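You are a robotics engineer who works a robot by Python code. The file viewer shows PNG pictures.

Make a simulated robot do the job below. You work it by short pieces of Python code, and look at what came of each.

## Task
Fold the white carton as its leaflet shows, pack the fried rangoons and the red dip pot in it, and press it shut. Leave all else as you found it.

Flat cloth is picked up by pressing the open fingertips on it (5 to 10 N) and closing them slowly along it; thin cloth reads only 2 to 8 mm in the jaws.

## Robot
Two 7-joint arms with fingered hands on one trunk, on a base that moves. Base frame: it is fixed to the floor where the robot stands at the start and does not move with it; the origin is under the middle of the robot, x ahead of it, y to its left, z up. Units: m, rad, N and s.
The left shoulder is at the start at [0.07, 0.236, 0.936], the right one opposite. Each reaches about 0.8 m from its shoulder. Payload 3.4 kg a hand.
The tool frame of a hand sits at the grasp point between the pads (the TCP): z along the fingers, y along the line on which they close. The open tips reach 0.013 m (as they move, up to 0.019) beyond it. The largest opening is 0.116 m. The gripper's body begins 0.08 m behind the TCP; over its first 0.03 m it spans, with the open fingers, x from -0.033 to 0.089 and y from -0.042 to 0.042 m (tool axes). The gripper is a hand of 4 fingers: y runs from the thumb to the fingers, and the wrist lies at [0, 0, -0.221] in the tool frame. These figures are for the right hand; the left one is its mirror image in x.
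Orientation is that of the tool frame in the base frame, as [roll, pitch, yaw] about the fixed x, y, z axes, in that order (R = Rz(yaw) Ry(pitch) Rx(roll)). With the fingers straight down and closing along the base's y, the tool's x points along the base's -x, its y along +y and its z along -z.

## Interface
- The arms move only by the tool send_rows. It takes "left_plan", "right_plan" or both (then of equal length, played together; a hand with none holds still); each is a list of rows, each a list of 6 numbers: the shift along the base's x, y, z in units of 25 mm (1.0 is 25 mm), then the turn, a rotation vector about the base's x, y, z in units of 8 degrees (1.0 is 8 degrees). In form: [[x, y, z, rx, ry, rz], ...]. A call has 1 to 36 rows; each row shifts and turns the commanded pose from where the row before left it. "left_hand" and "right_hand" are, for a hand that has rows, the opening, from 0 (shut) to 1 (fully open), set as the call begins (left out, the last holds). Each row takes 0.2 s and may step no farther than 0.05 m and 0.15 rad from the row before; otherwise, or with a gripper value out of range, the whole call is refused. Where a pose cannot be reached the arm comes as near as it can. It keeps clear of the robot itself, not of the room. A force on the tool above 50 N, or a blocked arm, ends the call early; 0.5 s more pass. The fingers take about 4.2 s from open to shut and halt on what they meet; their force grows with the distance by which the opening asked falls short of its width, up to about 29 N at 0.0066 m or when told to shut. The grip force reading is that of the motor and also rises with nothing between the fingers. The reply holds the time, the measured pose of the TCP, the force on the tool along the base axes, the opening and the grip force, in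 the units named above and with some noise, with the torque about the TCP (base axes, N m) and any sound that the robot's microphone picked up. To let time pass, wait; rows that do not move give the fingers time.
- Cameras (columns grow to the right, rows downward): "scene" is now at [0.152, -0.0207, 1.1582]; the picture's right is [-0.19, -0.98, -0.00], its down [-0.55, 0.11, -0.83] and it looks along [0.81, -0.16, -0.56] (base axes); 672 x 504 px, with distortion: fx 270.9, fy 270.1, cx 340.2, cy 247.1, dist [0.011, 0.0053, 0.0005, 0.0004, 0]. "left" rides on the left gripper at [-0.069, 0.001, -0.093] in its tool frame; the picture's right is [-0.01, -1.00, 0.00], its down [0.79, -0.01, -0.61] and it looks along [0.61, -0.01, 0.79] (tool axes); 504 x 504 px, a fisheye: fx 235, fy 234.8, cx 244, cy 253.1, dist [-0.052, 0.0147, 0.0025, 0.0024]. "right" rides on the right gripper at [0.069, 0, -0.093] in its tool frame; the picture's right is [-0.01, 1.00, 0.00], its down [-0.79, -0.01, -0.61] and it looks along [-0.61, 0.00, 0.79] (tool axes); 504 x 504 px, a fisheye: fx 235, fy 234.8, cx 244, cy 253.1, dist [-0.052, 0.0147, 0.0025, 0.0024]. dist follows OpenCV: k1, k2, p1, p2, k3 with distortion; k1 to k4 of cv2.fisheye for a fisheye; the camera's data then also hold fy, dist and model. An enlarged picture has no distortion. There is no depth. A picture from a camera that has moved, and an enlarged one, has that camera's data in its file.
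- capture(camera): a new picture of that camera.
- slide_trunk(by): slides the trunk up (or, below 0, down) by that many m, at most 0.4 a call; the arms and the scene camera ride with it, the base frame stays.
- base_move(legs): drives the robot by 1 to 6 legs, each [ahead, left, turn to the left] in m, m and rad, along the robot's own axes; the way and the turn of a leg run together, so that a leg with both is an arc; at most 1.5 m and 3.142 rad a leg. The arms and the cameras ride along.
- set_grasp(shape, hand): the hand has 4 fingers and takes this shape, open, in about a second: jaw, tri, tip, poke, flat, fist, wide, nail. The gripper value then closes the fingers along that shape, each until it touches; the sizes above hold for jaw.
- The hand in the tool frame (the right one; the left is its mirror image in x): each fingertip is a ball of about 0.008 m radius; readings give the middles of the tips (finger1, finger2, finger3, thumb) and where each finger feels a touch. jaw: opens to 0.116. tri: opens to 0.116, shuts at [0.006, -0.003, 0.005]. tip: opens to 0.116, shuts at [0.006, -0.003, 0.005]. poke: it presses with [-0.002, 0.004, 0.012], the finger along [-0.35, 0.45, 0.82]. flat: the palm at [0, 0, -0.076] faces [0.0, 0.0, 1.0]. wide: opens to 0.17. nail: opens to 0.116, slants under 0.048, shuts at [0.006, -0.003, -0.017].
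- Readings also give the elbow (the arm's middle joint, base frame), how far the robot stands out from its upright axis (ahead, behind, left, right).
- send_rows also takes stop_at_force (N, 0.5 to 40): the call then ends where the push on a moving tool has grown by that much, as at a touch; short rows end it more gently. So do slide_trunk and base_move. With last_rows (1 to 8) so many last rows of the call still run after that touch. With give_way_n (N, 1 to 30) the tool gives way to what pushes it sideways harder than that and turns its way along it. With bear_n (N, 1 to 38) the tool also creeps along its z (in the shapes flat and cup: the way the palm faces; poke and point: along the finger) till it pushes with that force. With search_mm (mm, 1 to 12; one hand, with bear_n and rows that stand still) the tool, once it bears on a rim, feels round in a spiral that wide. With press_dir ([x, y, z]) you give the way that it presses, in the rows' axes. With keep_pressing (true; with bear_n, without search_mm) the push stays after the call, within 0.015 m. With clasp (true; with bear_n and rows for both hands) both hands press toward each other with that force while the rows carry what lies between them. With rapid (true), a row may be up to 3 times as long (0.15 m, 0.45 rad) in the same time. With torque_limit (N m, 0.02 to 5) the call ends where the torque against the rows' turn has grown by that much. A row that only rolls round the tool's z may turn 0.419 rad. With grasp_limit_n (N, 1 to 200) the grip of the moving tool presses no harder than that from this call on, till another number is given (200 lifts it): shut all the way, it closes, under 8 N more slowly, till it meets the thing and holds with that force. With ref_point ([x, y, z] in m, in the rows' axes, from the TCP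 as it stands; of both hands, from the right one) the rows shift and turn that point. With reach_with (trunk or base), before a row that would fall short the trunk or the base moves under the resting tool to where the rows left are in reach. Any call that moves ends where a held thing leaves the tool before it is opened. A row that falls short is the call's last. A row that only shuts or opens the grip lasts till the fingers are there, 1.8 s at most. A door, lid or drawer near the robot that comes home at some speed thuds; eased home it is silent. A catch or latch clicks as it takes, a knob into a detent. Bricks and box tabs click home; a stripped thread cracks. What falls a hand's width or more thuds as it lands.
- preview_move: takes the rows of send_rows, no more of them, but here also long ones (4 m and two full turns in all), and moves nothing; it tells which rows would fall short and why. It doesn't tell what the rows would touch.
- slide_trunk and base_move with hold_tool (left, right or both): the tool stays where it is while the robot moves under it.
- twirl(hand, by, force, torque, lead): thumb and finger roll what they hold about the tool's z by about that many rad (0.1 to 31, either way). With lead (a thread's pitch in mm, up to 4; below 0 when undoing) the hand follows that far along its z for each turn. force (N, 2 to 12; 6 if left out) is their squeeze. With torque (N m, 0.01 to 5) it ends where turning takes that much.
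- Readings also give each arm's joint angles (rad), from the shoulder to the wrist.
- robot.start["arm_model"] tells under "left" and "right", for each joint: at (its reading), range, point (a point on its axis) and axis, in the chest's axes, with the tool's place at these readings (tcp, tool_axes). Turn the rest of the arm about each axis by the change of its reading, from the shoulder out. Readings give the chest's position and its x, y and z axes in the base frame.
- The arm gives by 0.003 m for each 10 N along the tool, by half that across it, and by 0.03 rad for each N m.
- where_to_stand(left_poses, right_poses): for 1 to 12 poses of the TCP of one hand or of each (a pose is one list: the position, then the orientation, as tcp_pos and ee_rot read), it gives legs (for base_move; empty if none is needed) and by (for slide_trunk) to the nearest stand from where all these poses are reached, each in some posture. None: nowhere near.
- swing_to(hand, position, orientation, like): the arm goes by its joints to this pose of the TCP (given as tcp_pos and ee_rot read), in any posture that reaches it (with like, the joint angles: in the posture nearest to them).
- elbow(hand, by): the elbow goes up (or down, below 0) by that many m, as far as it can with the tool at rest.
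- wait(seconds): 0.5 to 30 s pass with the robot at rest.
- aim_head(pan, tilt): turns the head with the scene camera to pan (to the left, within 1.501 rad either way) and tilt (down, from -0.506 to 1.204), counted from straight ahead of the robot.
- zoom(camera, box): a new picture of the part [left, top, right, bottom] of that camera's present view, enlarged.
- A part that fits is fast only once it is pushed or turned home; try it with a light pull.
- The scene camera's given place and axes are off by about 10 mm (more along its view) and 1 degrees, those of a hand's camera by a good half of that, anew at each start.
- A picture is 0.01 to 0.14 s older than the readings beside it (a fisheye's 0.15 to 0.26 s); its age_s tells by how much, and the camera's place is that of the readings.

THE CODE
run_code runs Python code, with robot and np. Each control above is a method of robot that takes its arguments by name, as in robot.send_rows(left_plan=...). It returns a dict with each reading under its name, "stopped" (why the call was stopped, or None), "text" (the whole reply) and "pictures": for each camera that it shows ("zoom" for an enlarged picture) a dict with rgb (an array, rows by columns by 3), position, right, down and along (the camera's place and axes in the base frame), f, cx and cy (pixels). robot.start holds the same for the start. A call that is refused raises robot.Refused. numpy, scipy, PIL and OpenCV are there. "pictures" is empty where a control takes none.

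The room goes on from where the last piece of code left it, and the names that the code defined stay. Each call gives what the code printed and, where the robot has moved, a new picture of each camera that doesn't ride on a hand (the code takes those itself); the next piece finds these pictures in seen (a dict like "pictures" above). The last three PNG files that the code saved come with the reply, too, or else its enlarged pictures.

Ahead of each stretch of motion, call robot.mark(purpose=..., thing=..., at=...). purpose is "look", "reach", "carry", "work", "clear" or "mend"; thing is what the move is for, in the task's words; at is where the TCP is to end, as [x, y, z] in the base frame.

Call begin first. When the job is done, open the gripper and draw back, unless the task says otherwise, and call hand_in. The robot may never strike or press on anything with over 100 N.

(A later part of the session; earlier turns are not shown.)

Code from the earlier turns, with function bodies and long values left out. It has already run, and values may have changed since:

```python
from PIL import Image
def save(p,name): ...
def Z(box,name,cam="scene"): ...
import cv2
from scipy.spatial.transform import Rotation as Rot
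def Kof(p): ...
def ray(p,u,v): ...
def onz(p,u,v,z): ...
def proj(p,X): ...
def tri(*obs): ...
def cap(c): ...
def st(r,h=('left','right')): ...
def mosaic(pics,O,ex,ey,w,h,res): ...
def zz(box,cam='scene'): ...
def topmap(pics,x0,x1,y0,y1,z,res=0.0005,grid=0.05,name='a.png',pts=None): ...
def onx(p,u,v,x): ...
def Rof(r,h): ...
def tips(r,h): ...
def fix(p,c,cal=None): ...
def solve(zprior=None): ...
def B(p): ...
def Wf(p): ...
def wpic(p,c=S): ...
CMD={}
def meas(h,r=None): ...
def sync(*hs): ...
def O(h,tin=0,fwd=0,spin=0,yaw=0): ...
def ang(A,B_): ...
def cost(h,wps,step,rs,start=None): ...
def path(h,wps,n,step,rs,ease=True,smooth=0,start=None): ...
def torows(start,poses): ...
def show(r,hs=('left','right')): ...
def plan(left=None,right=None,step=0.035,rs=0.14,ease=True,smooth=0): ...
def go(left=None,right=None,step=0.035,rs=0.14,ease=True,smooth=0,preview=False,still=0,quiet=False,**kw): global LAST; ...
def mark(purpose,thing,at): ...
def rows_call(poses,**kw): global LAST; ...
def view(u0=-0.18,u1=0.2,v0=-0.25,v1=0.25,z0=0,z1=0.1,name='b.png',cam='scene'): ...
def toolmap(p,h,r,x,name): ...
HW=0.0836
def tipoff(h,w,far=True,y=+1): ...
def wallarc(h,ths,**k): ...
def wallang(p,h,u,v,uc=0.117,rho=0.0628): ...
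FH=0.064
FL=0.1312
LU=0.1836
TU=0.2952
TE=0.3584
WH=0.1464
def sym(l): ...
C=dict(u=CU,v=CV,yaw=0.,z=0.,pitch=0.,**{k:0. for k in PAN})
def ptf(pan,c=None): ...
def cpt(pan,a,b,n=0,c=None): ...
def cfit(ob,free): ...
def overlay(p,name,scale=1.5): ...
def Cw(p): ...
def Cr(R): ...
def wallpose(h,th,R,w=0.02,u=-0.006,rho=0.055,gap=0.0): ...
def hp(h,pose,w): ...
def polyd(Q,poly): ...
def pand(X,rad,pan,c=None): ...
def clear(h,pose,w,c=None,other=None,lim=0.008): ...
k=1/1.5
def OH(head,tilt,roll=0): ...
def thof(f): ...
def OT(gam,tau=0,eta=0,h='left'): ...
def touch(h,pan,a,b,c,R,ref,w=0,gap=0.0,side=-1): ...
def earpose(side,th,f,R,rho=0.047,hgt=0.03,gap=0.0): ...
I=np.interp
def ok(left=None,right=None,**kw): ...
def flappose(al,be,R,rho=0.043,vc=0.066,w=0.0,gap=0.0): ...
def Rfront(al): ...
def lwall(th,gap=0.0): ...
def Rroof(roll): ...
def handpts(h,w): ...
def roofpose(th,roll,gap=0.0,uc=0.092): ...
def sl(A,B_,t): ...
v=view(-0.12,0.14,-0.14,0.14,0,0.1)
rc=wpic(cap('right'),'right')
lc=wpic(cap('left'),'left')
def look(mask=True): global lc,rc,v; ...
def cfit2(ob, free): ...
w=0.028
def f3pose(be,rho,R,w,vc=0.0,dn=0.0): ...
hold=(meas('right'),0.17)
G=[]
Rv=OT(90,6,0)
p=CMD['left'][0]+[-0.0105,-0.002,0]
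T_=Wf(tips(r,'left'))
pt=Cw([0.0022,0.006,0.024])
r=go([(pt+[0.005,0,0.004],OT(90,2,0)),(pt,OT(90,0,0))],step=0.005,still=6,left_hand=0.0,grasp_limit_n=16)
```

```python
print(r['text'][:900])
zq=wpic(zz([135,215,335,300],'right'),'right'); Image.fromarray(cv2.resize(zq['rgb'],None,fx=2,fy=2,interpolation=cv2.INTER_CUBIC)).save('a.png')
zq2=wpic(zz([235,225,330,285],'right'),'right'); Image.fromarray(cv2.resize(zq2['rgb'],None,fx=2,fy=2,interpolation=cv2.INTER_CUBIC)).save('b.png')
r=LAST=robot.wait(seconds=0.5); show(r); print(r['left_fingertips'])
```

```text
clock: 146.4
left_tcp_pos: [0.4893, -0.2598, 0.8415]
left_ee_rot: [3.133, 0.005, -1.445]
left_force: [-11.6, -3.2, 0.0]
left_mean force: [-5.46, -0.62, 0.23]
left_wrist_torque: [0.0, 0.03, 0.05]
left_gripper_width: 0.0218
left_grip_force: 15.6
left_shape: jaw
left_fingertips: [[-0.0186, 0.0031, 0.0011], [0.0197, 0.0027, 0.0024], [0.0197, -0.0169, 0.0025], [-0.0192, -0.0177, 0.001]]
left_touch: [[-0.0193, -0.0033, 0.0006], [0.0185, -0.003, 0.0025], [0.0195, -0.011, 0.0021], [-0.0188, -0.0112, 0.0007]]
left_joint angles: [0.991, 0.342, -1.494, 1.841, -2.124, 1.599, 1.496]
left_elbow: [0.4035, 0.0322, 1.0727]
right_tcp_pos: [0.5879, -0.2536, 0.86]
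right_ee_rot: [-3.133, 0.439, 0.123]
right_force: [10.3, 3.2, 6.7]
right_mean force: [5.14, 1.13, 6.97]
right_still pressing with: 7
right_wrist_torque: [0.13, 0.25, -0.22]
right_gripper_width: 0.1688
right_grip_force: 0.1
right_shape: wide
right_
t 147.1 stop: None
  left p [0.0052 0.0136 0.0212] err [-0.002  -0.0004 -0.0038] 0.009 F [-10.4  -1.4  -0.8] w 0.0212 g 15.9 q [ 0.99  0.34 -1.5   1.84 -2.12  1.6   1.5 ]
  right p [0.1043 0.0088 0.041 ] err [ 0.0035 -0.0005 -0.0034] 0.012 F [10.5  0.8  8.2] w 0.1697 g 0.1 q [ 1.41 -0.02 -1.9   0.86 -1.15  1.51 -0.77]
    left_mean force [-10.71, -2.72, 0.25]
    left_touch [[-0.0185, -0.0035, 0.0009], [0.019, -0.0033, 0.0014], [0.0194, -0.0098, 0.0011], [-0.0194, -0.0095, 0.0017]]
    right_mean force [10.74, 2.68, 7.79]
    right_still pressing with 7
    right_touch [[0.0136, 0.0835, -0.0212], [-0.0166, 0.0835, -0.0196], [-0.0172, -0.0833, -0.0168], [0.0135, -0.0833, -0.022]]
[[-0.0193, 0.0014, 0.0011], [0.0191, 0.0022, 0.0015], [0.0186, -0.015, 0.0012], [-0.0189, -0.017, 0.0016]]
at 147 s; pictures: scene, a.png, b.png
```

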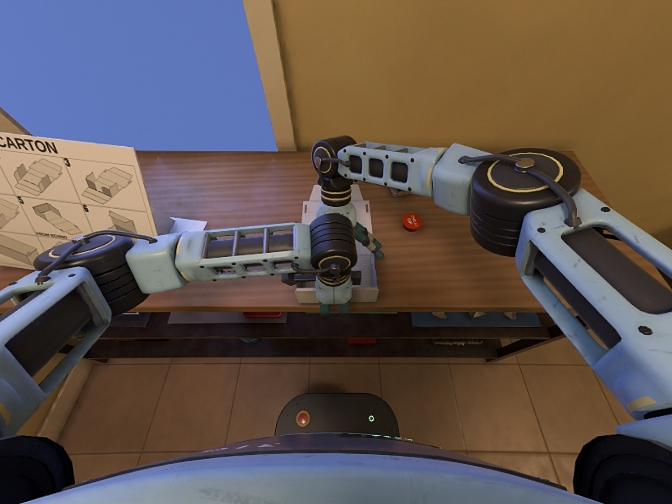

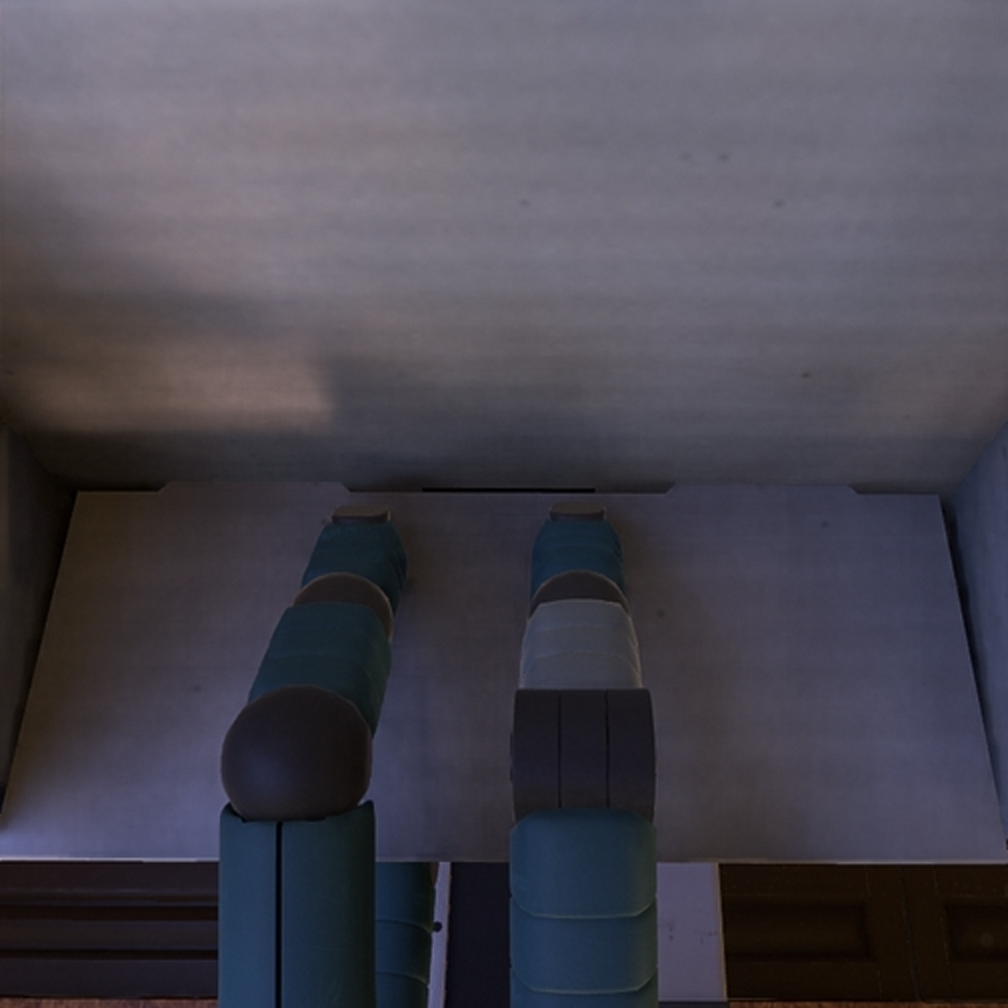

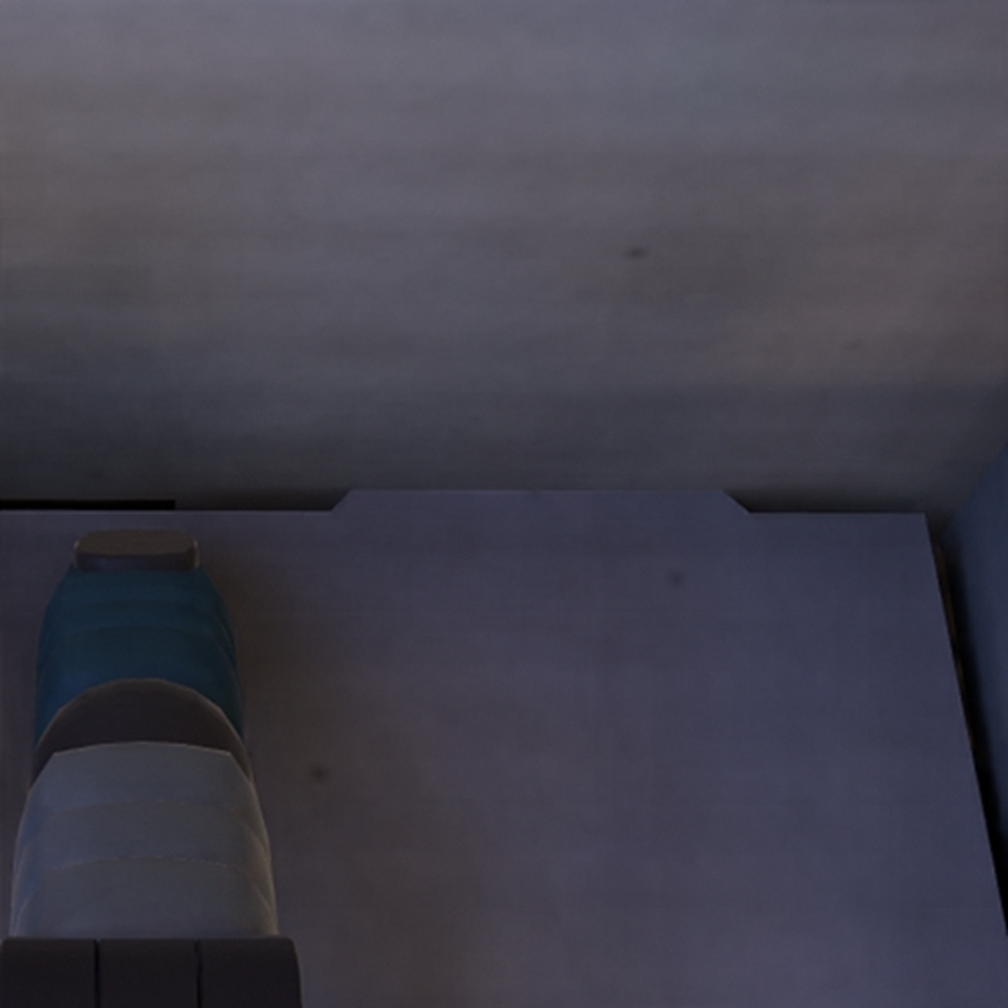

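```python
def tabs(n='a.png'):
    zq=wpic(zz([175,225,330,285],'right'),'right'); im=np.clip(zq['rgb'].astype(float)*2,0,255).astype(np.uint8); Image.fromarray(cv2.resize(im,None,fx=2,fy=2,interpolation=cv2.INTER_CUBIC)).save(n); return zq
tabs('a.png')
p=CMD['left'][0]+[-0.004,0,0]
mark("work","tabs of the inner front flap",p)
r=go([(p,CMD['left'][1])],step=0.0015,ease=False,still=3,left_hand=0.0,grasp_limit_n=28)
print(r['left_fingertips']); zq=tabs('b.png'); Image.fromarray(cv2.resize(cap('left')['rgb'],None,fx=2,fy=2)).save('c.png')
```

```text
t 148.9 stop: None
  left p [0.0015 0.0139 0.0213] err [-0.0016 -0.0002 -0.0037] 0.007 F [-4.8 -1.6  0.6] w 0.0195 g 27.9 q [ 0.99  0.35 -1.5   1.86 -2.13  1.6   1.51]
  right p [0.1031 0.0107 0.04  ] err [ 0.0023  0.0015 -0.0044] 0.014 F [5.8 0.8 6.5] w 0.1679 g 0.0 q [ 1.41 -0.01 -1.9   0.87 -1.15  1.51 -0.77]
    left_mean force [-5.44, -1.69, 0.22]
    left_touch [[-0.0184, -0.0046, 0.0013], [0.0189, -0.0037, 0.001], [0.0194, -0.0097, 0.0011], [-0.0187, -0.0107, 0.0004]]
    right_mean force [6.4, 2.19, 6.92]
    right_still pressing with 7
    right_touch [[0.0114, 0.0824, -0.0252], [-0.0175, 0.0827, -0.0192], [-0.0167, -0.083, -0.0178], [0.0136, -0.0829, -0.0196]]
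    left joints allow a turn about the tool's z of [4.538, -1.92]
[[-0.0191, 0.0008, 0.0015], [0.0188, 0.0008, 0.0008], [0.0186, -0.015, 0.0012], [-0.0194, -0.0164, 0.0001]]
at 149 s; pictures: scene, a.png, b.png, c.png
```

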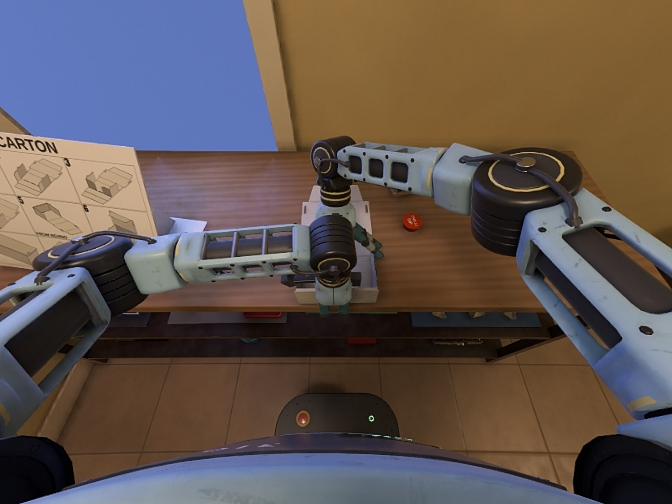

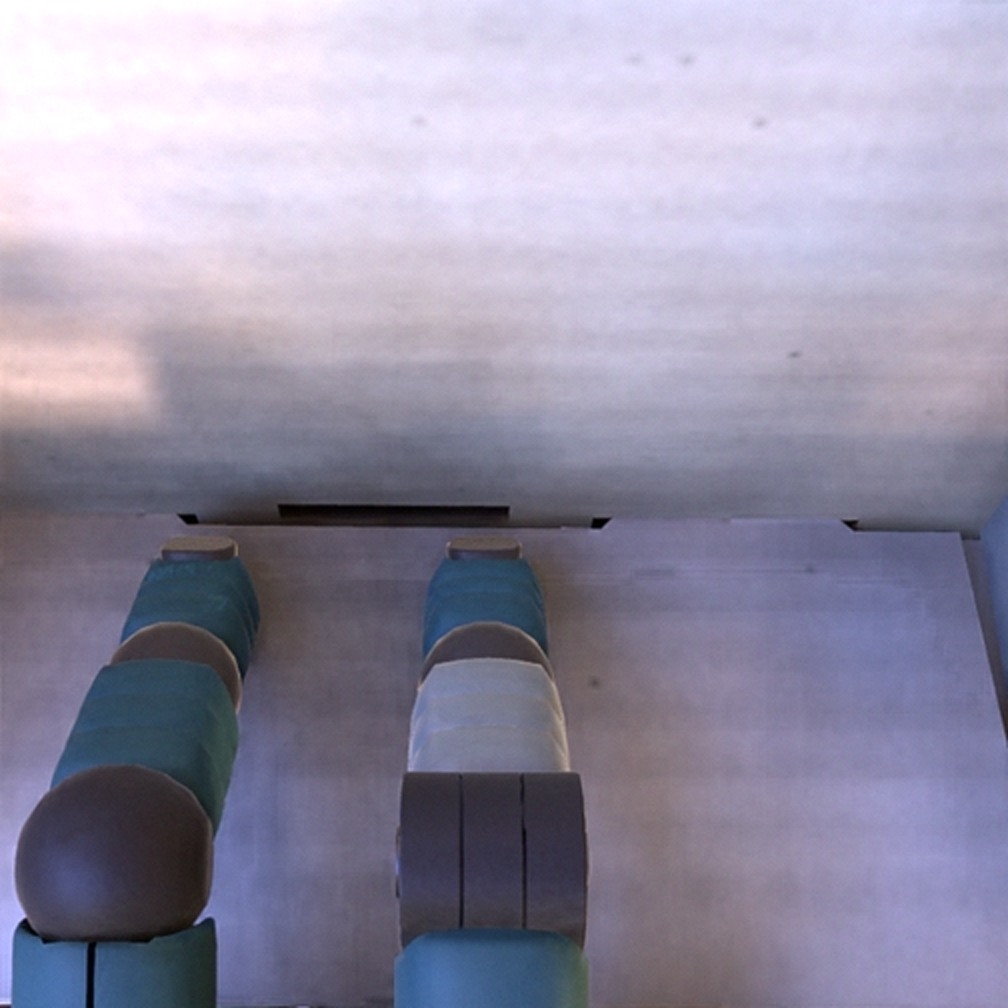

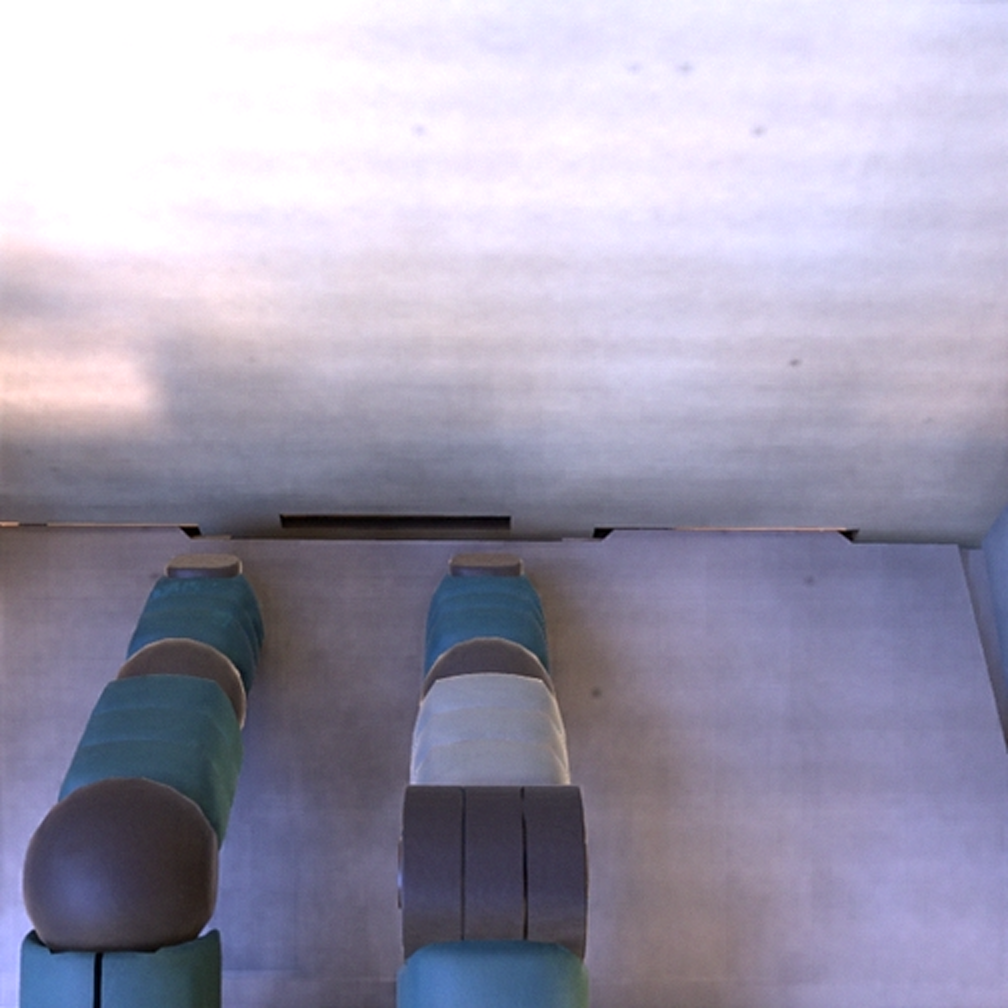

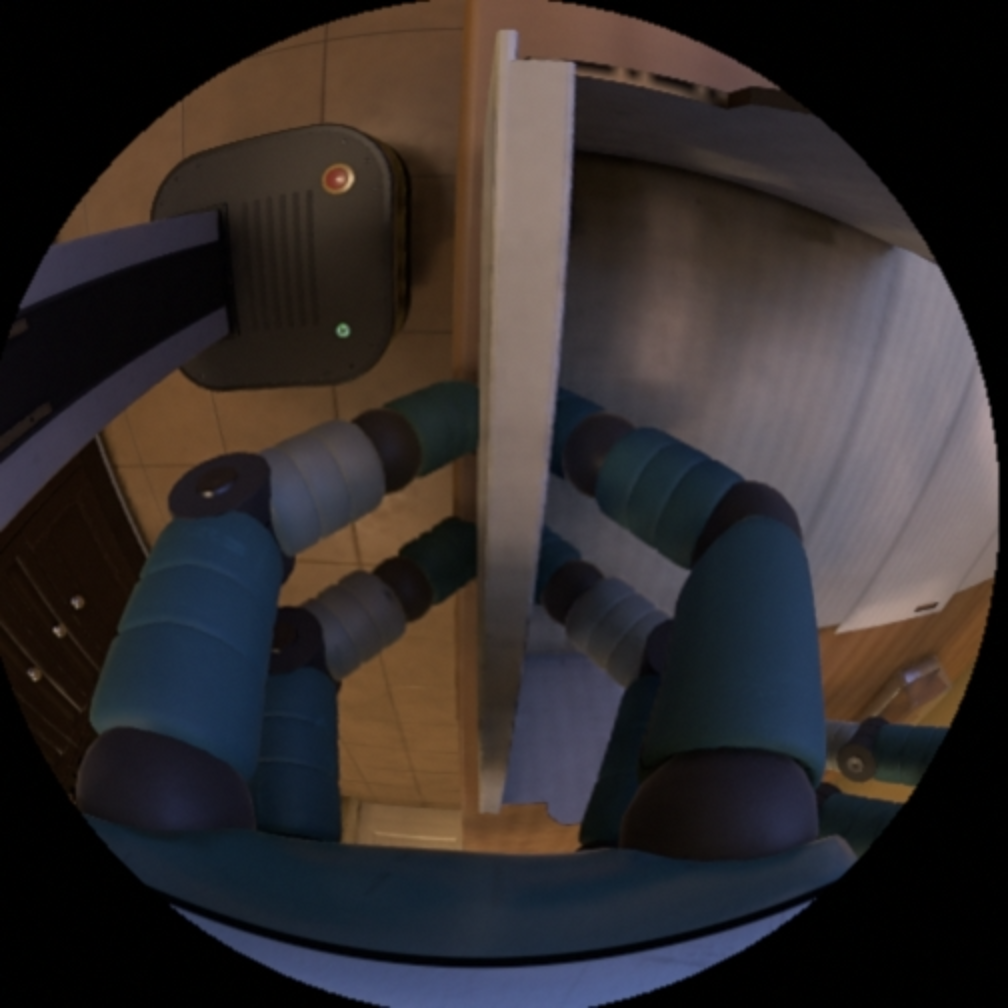

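```python
p=CMD['left'][0]+[0.006,0,0]
mark("work","tabs of the inner front flap",p)
r=go([(p,CMD['left'][1])],step=0.002,ease=False,still=3,left_hand=0.03/0.116)
print(r['left_fingertips']); zq=tabs('b.png'); Image.fromarray(cv2.resize(cap('left')['rgb'],None,fx=2,fy=2)).save('c.png')
```

```text
t 150.8 stop: None
  left p [0.0071 0.0142 0.0227] err [-0.0021  0.0002 -0.0023] 0.008 F [-5.1  0.3 -2.2] w 0.0235 g 0.0 q [ 1.    0.34 -1.49  1.84 -2.12  1.6   1.49]
  right p [0.1032 0.0082 0.039 ] err [ 0.0024 -0.0011 -0.0054] 0.003 F [ 4.8 -2.   6.7] w 0.1687 g 0.0 q [ 1.41 -0.02 -1.9   0.86 -1.16  1.52 -0.77]
    left_mean force [-4.49, -0.64, -2.04]
    left_touch [[-0.0186, 0.0016, 0.002], [0.0189, 0.0019, 0.0022], None, None]
    right_mean force [3.94, 1.06, 6.62]
    right_still pressing with 7
    right_touch [[0.014, 0.0817, -0.0178], [-0.0167, 0.0817, -0.0178], [-0.0168, -0.0841, -0.0177], [0.0125, -0.0842, -0.0227]]
    left joints allow a turn about the tool's z of [4.538, -1.92]
[[-0.019, 0.0086, 0.0022], [0.0189, 0.0077, 0.0017], [0.0194, -0.0157, 0.0018], [-0.0194, -0.0164, 0.0001]]
at 153 s; pictures: scene, b.png, c.png
```

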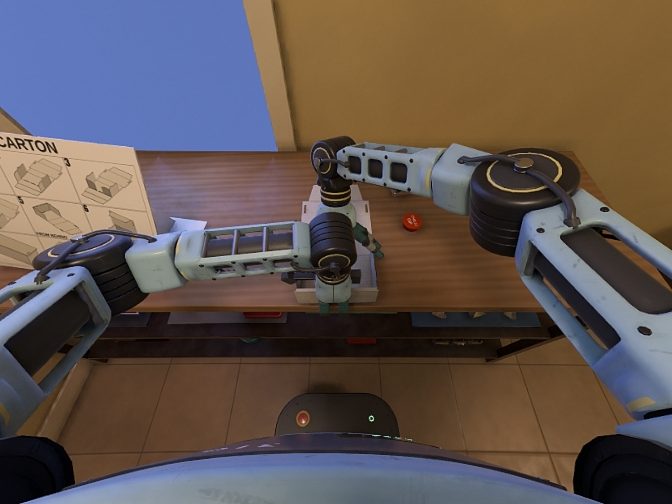

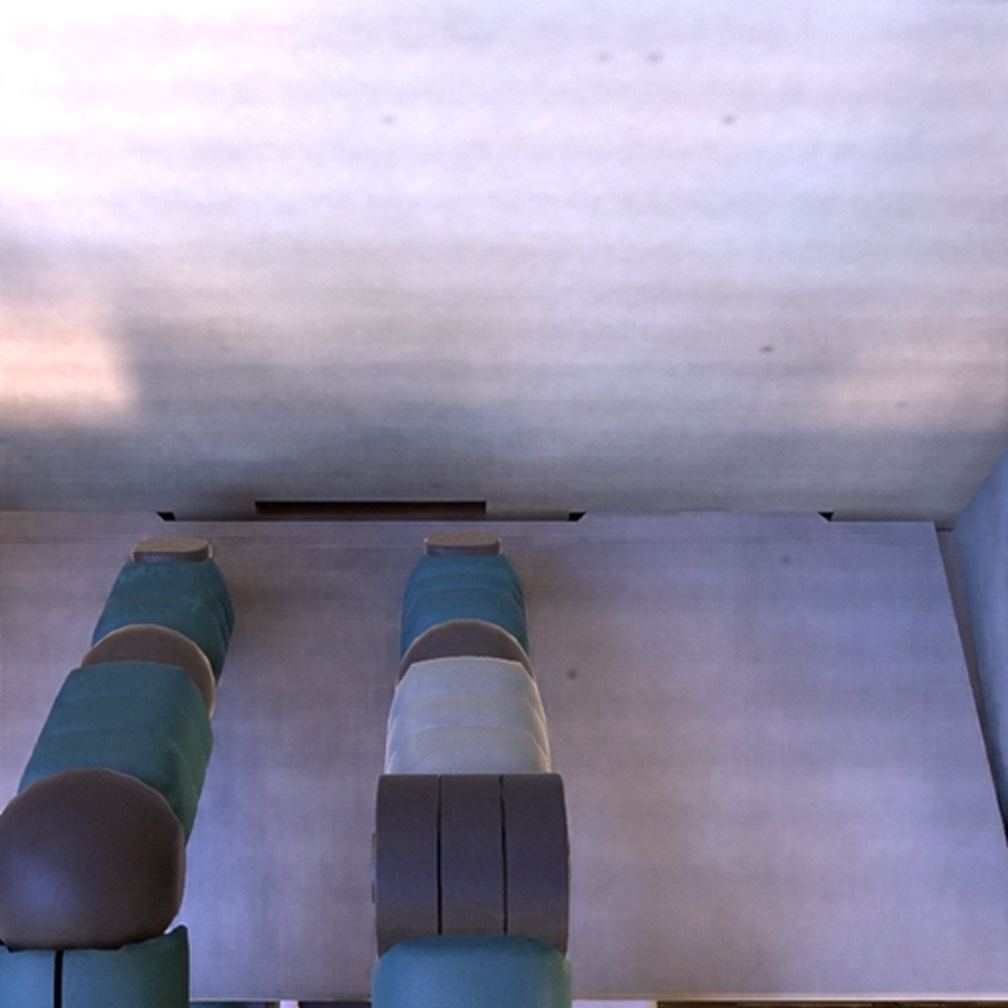

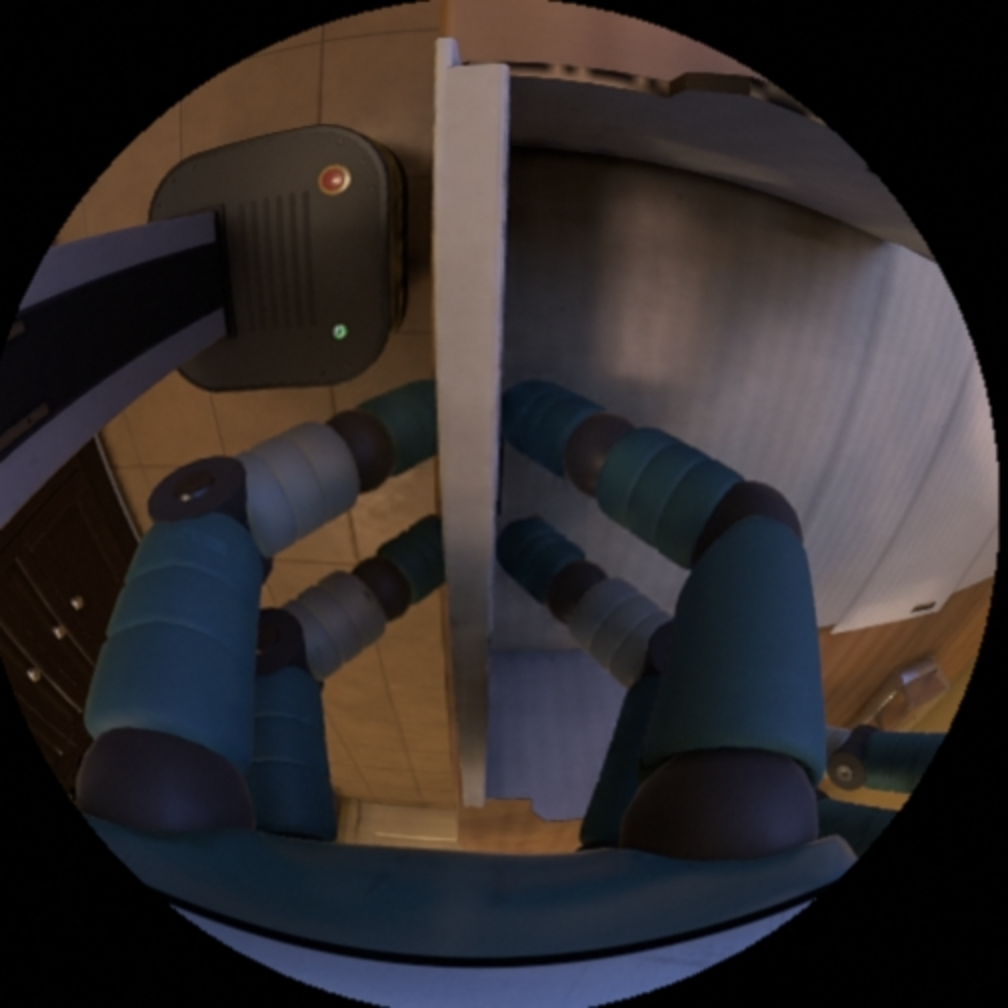

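```python
sync('right'); CMD['right']=(CMD['right'][0],Rroof(0)) if ang(CMD['right'][1],Rroof(0))<0.03 else CMD['right']
pr=CMD['right'][0]
up=(np.array([0.14,-0.1,0.115]),O('right',tin=15,fwd=-8))
Rw=[(pr+[0.006,0,0.045],CMD['right'][1]),(pr+[0.02,-0.03,0.075],O('right',tin=5,fwd=-17)),up]
PP,n=plan(right=Rw,step=0.018,smooth=1)
print([clear('right',a,0.17,other=(CMD['left'],0.01)) for a in PP['right']])
mark("clear","both side walls of the carton",up[0])
r=go([(CMD['left'][0]+[-0.002,0,0],CMD['left'][1])],Rw,step=0.018,smooth=1,left_hand=0.0,grasp_limit_n=10)
r=LAST=robot.set_grasp(shape='jaw',hand='right'); show(r); print(r['left_fingertips'])
v=view(-0.03,0.38,-0.14,0.14,0,0.07); overlay(v,'b.png'); save(cap('right'),'a.png')
```

```text
[{'wL': (-2.2, 24), 'wR': (0.3, 5)}, {'wL': (0.9, 22), 'wR': (5.7, 2)}, {}, {}, {}, {}, {}, {}, {}, {}, {}]
t 156.5 stop: None
  left p [0.0059 0.0135 0.0213] err [-0.0013 -0.0005 -0.0037] 0.007 F [ 0.5  0.1 -0.4] w 0.0033 g 10.2 q [ 1.    0.35 -1.49  1.85 -2.13  1.6   1.5 ]
  right p [ 0.1378 -0.098   0.1119] err [-0.0022  0.002  -0.0031] 0.006 F [ 0.2 -0.3  0.4] w 0.1698 g 0.0 q [ 1.59  0.65 -1.81  1.55 -1.26  1.23 -0.73]
    left_touch [[-0.0187, 0.0059, 0.004], [0.0186, 0.0061, 0.0042], [0.0191, -0.0006, 0.004], [-0.0194, -0.0006, 0.005]]
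    left joints allow a turn about the tool's z of [4.538, -1.92]
    right joints allow a turn about the tool's z of [4.014, -2.269]
t 157.4 stop: None
  left p [0.006  0.0135 0.0213] err [-0.0012 -0.0005 -0.0037] 0.007 F [-0.7  0.7 -0.3] w 0.0033 g 10.4 q [ 1.    0.35 -1.49  1.85 -2.13  1.6   1.5 ]
  right p [ 0.1372 -0.0981  0.1121] err [-0.0028  0.0019 -0.0029] 0.006 F [-0.1  0.7 -0.4] w 0.1159 g 0.0 q [ 1.59  0.65 -1.81  1.55 -1.26  1.23 -0.73]
    left_touch [[-0.019, 0.0056, 0.0038], [0.019, 0.0064, 0.0043], [0.0184, -0.0012, 0.0036], [-0.0187, -0.001, 0.004]]
[[-0.0195, 0.0109, 0.004], [0.0184, 0.0114, 0.004], [0.0189, -0.0062, 0.004], [-0.0194, -0.0057, 0.004]]
at 157 s; pictures: scene, b.png, a.png
```

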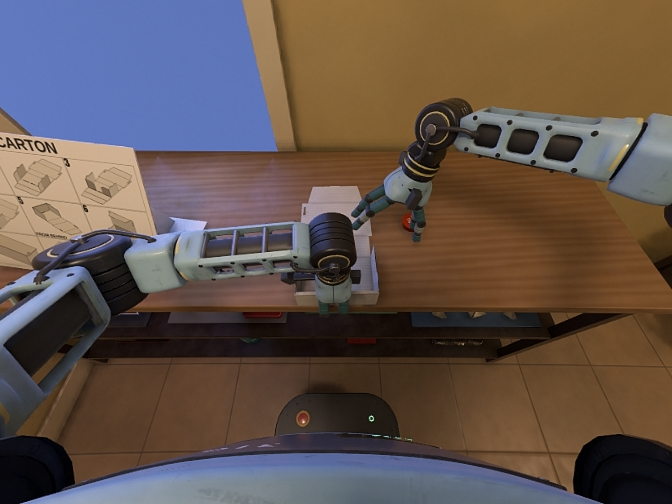

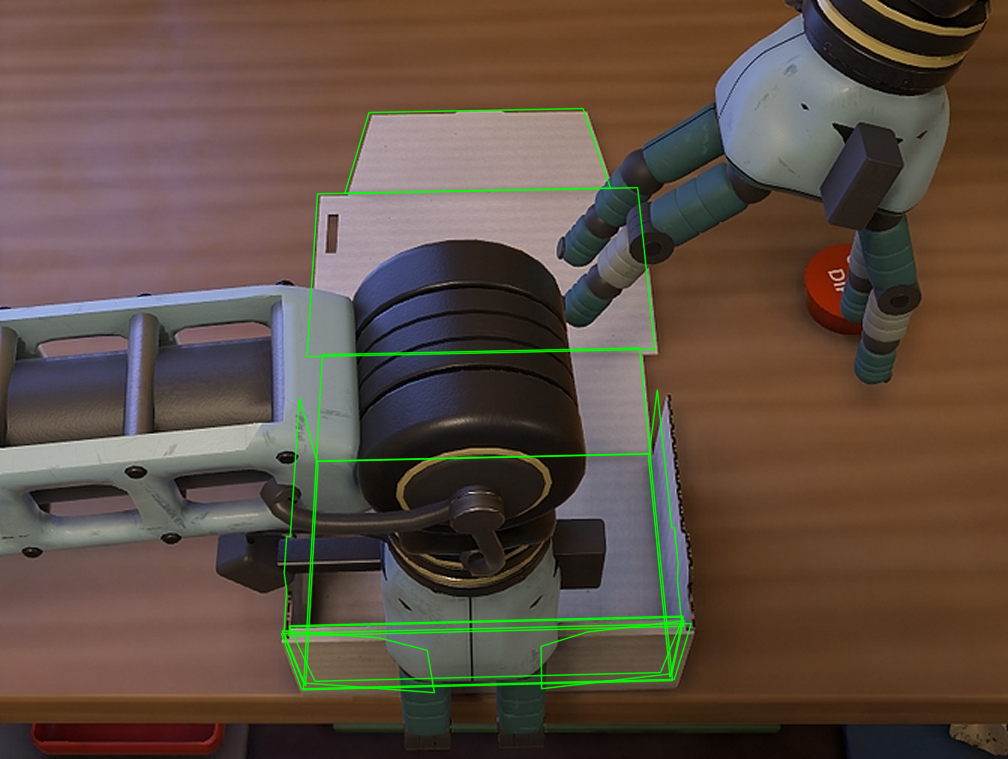

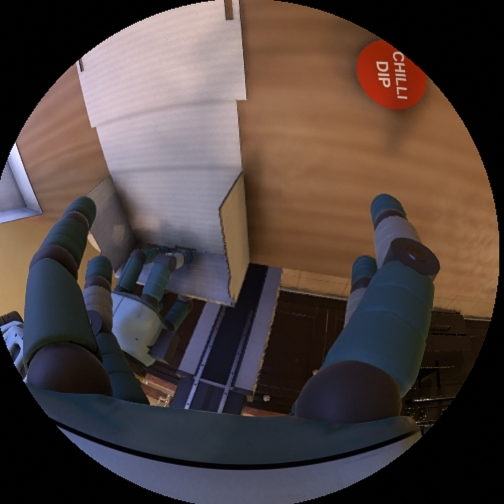

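```python
cfit2([(v,'wR',0.117,-WH,668*k,395*k),(v,'front',-FH,.0846,283*k,639*k),(v,'front',-FH,-.0846,693*k,629*k),(v,'front',0,-.0846,677*k,686*k),(v,'lid',LU-.001,-.0916,657*k,353*k),(v,'lid',LU-.001,.0916,307*k,358*k),(v,'lid',TU,.0916,316*k,196*k),(v,'tuck',TE,-.064,583*k,111*k)],['u','v','yaw','front','wR'])
DIP=np.array([0.221,-0.1853,0.018])
def dipd(h,pose,w):
    X,rad=hp(h,pose,w); return round(1000*float((np.hypot(np.maximum(np.linalg.norm(X[:,:2]-DIP[:2],axis=1)-0.024,0),np.maximum(X[:,2]-0.02,0))-rad).min()),1)
L_flat=CMD['left']; C_flat=dict(C)
C.update(u=-0.04,z=-0.0078,pitch=11)
def lidpose(c,tilt,w,inset=0.010,rho=0.044,gap=0.0):
    """right hand from the right, its pairs along the lid; the outer fingertips touch the lid's outer face"""
    Rl_,_=ptf('lid',c); R=Rl_@O('right',tin=90-tilt)
    return cpt('lid',LU+rho,-0.0916+inset,-0.009-gap,c)-R@[0,w/2+0.008,0.005],R
pre=lidpose(C,35,0.02,inset=-0.018,gap=0.004); print(pre[0],clear('right',pre,0.02),dipd('right',pre,0.02))
Lw=[(L_flat[0]+[-0.03,0,-0.001],L_flat[1]),(L_flat[0]+[-0.044,0,-0.0085],OT(90,5,0))]
Rw=[(pre[0]+[-0.01,-0.005,0.055],sl(CMD['right'][1],pre[1],0.7)),(pre[0]+[0,0,0.02],pre[1])]
PP,n=plan(Lw,Rw,step=0.0065,rs=0.05); print(n,[(clear('right',a,max(0.02,0.116-0.005*i)),dipd('right',a,max(0.02,0.116-0.005*i))) for i,a in enumerate(PP['right'])])
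if ok(Lw,Rw,step=0.0065,rs=0.05):
    mark("work","white carton, tipped to lift its lid",Lw[-1][0])
    r=go(Lw,Rw,step=0.0065,rs=0.05,right_hand=0.02/0.116)
    v=view(-0.06,0.35,-0.2,0.14,0,0.07); overlay(v,'b.png'); rc=wpic(cap('right'),'right'); overlay(rc,'a.png',2)
```

```text
{'u': 0.0028, 'v': 0.0071, 'yaw': 1.4836, 'front': 90.5828, 'wR': 88.5527} res [-0.  -1.2 -0.4  0.1  0.2 -0.2 -0.6 -0.7 -0.9 -0.1  0.4  1.6  1.2  0.8  0.4  0.4]
[ 0.1851 -0.0905  0.0412] {'lid': (7.1, 22)} 14.7
18 [({}, 73.5), ({}, 69.6), ({}, 66.3), ({}, 63.4), ({}, 61.1), ({}, 59.2), ({}, 57.9), ({}, 57.1), ({}, 56.8), ({}, 56.9), ({}, 56.9), ({}, 55.3), ({}, 50.9), ({}, 45.8), ({}, 40.0), ({}, 33.9), ({}, 28.3), ({}, 26.3)]
18 every row is in reach
t 161.5 stop: None
  left p [-0.0373  0.0147  0.0154] err [-0.0005  0.0007 -0.0011] 0.005 F [ 0.9 -0.1  2.4] w 0.0032 g 10.4 q [ 0.95  0.37 -1.58  2.02 -2.29  1.62  1.67]
  right p [ 0.1825 -0.0887  0.0585] err [-0.0027  0.0018 -0.0027] 0.005 F [-1.5 -0.3  0.2] w 0.0205 g 0.1 q [ 1.03  0.8  -1.45  1.34 -0.81  0.83 -1.73]
    left_touch [[-0.0194, 0.006, 0.003], [0.019, 0.0059, 0.0033], [0.0191, -0.0005, 0.0054], [-0.0183, -0.0007, 0.0032]]
    left joints allow a turn about the tool's z of [5.061, -1.745]
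    right joints allow a turn about the tool's z of [5.411, -1.396]
at 162 s; pictures: scene, b.png, a.png
```

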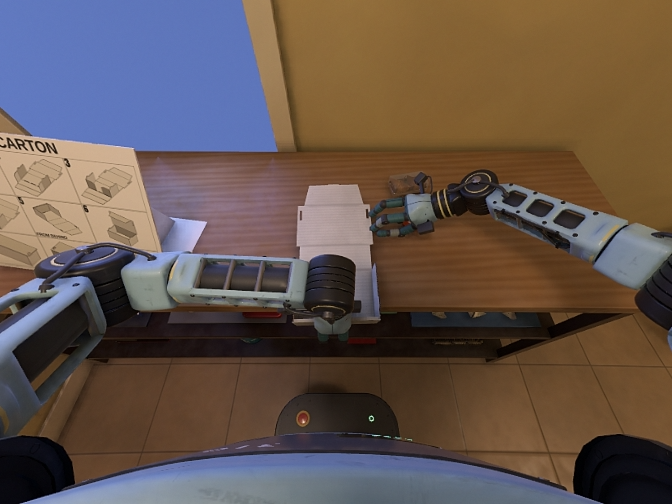

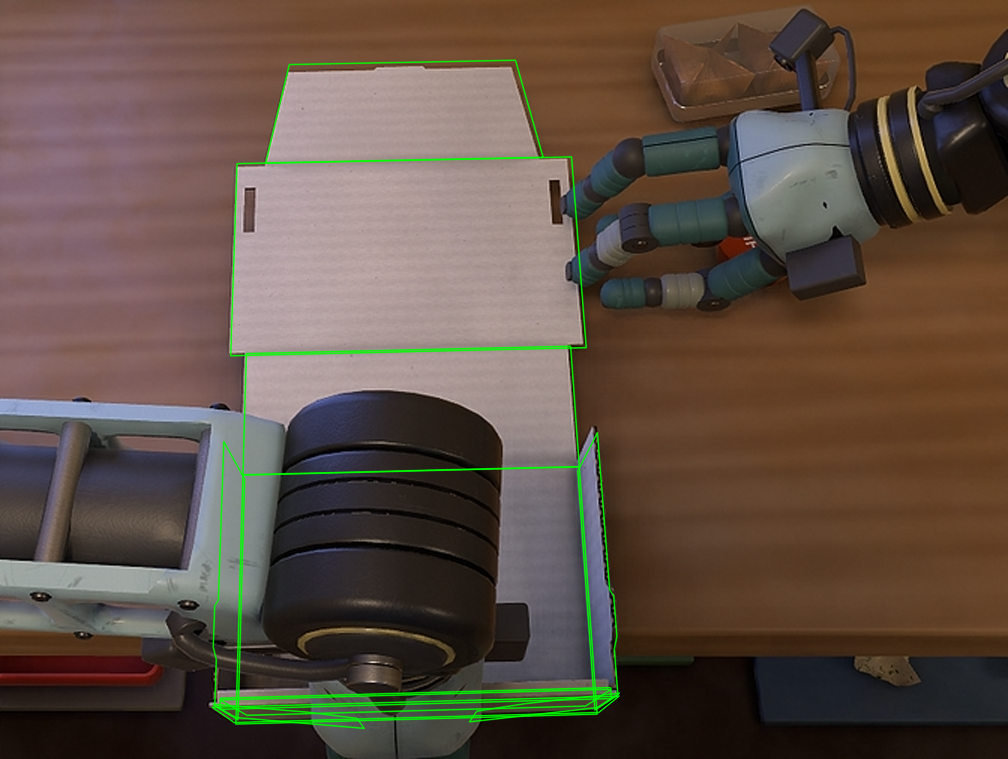

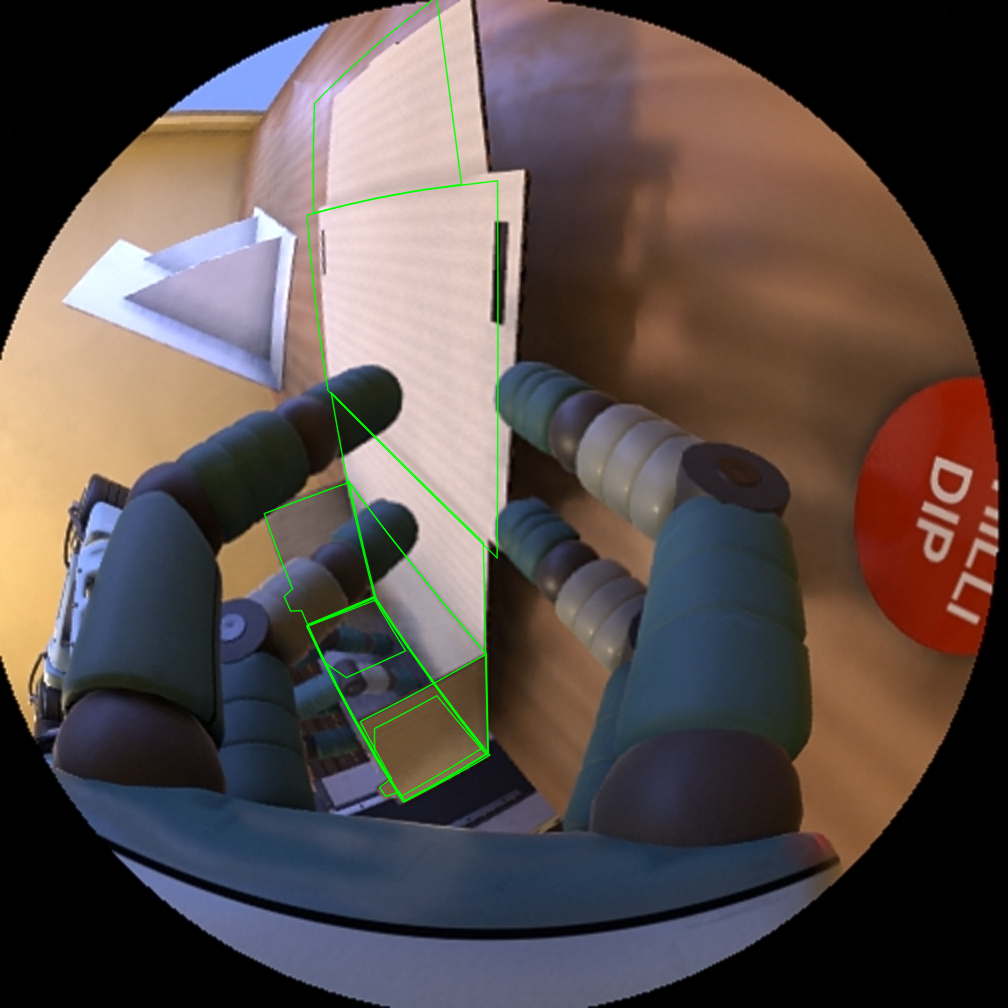

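```python
cfit2([(v,'lid',LU-.001,-.0916,584*k,345*k),(v,'lid',LU-.001,.0916,230*k,353*k),(v,'lid',TU,.0916,237*k,166*k),(v,'tuck',TE,-.064,511*k,67*k),(v,'wR',0.117,-WH,594*k,428*k),(rc,'lid',TU,-.0916,526/2,170/2),(rc,'lid',TU,.0916,320/2,208/2),(v,'front',-FH,-.0846,617*k,687*k)],['u','v','yaw','back','lid'])
zc=np.array([0,0,0.0025])
def up_(p): return (p[0]+zc,p[1])
pre=lidpose(C,40,0.02,inset=-0.016,gap=0.003); ins=lidpose(C,40,0.02,inset=0.011,gap=0.002)
for p in (pre,ins): print(p[0],clear('right',p,0.02),dipd('right',p,0.02))
C_tilt=dict(C)
UF=0.028  # where the tray is to stand
def mix(t,b):
    c=dict(C_tilt); c['u']=I(t,[0,1],[C_tilt['u'],UF]); c['pitch']=I(t,[0,0.22],[C_tilt['pitch'],0]); c['z']=I(t,[0,0.22],[C_tilt['z'],0]); c['back']=b; c['lid']=0; return c
du=UF-C_flat['u']
LS=[];RS=[]
for t,b in [(0.11,7),(0.22,18),(0.4,27),(0.6,36),(0.8,45),(1,54)]:
    c=mix(t,b); p=lidpose(c,I(b,[7,54],[40,8]),0.02,inset=0.011); RS.append(up_(p))
    l=(L_flat[0]+[c['u']-C_flat['u']-0.0003*c['pitch'],0,I(t,[0,0.22],[-0.0085,0.0005])],OT(90,I(t,[0,0.6],[5,0]),0)); LS.append(l)
    print(p[0],l[0],clear('right',p,0.02,c,(l,0.005)),dipd('right',p,0.02))
ok([CMD['left']]*2+LS,[pre,ins]+RS,step=0.01)
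```

```text
{'u': -0.0367, 'v': 0.0077, 'yaw': 1.5708, 'back': -2.9472, 'lid': 0.701} res [-1.1 -0.4 -0.1 -0.1  0.   0.4  0.2 -0.2  1.5 -1.7 -0.2  0.   0.3 -0.3 -0.5  1.6]
[ 0.1894 -0.086   0.0366] {'lid': (6.2, 22)} 16.6
[ 0.1885 -0.0591  0.0376] {'lid': (-1.7, 48)} 38.8
[ 0.195  -0.0591  0.0398] [-0.0269  0.014   0.021 ] {'lid': (-3.6, 48)} 39.9
[ 0.199  -0.0614  0.043 ] [-0.0182  0.014   0.0255] {'lid': (-2.1, 48)} 35.0
[ 0.2027 -0.0636  0.0586] [-0.0065  0.014   0.0255] {'lid': (-0.8, 4)} 34.6
[ 0.2054 -0.0659  0.0726] [0.0064 0.014  0.0255] {'lid': (-0.5, 44)} 32.6
[ 0.2062 -0.0682  0.0846] [0.0194 0.014  0.0255] {'lid': (-0.5, 0)} 32.3
[ 0.2053 -0.0706  0.0945] [0.0323 0.014  0.0255] {'lid': (-0.5, 0)} 34.4
14 every row is in reach
at 162 s; pictures: scene
```

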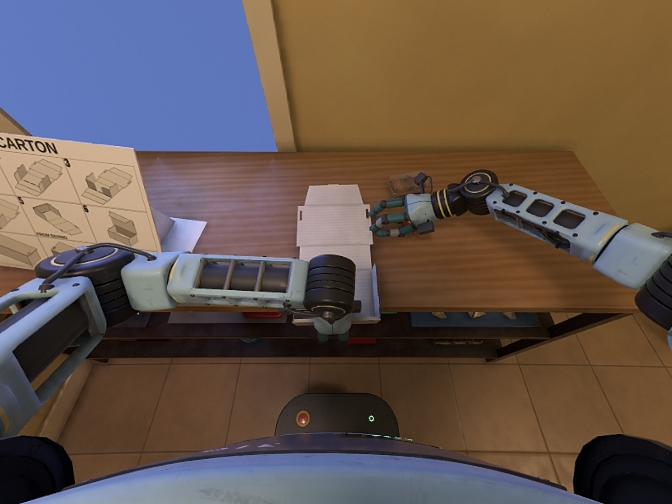

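```python
mark("reach","lid of the carton",ins[0])
r=go(right=[up_(pre),(ins[0]+[0,0,0.001],ins[1])],step=0.009,smooth=1,quiet=True)
LS=[];RS=[]
for t in np.linspace(0,1,15)[1:]:
    b=I(t,[0,0.22,1],[-2,18,54]); c=mix(t,b); RS.append(up_(lidpose(c,I(b,[7,54],[40,3]),0.02,inset=0.012)))
    LS.append((L_flat[0]+[c['u']-C_flat['u']-0.0003*c['pitch'],0,I(t,[0,0.22],[-0.0085,-0.001])],Rot.from_euler('y',-I(t,[0,0.6],[5,0]),degrees=True).as_matrix()@L_flat[1]))
mark("work","back wall of the carton",RS[-1][0])
r=rows_call({'left':LS,'right':RS}); C.update(mix(1,54))
v=view(-0.0,0.3,-0.2,0.14,0,0.2); overlay(v,'b.png'); rc=wpic(cap('right'),'right'); overlay(rc,'a.png',2)
```

```text
t 167.3 stop: None
  left p [0.0316 0.0138 0.0229] err [-0.0007 -0.0002 -0.0011] 0.009 F [-1.9 -0.7  0. ] w 0.0024 g 10.0 q [ 1.01  0.33 -1.48  1.76 -2.11  1.58  1.43]
  right p [ 0.2042 -0.0692  0.0949] err [-0.0014  0.002  -0.0019] 0.009 F [ 0.3 -0.2 -1.3] w 0.0201 g 0.1 q [ 0.82  0.42 -0.98  0.69 -0.56  1.38 -2.89]
    left_touch [[-0.0178, 0.0056, 0.0035], [0.019, 0.0061, 0.0031], [0.0177, -0.0001, 0.0053], [-0.0187, -0.0008, 0.0061]]
    right_touch [[0.0198, 0.0106, 0.005], None, None, None]
    left joints allow a turn about the tool's z of [4.538, -2.094]
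    right joints allow a turn about the tool's z of [6.109, -0.175]
at 167 s; pictures: scene, b.png, a.png
```

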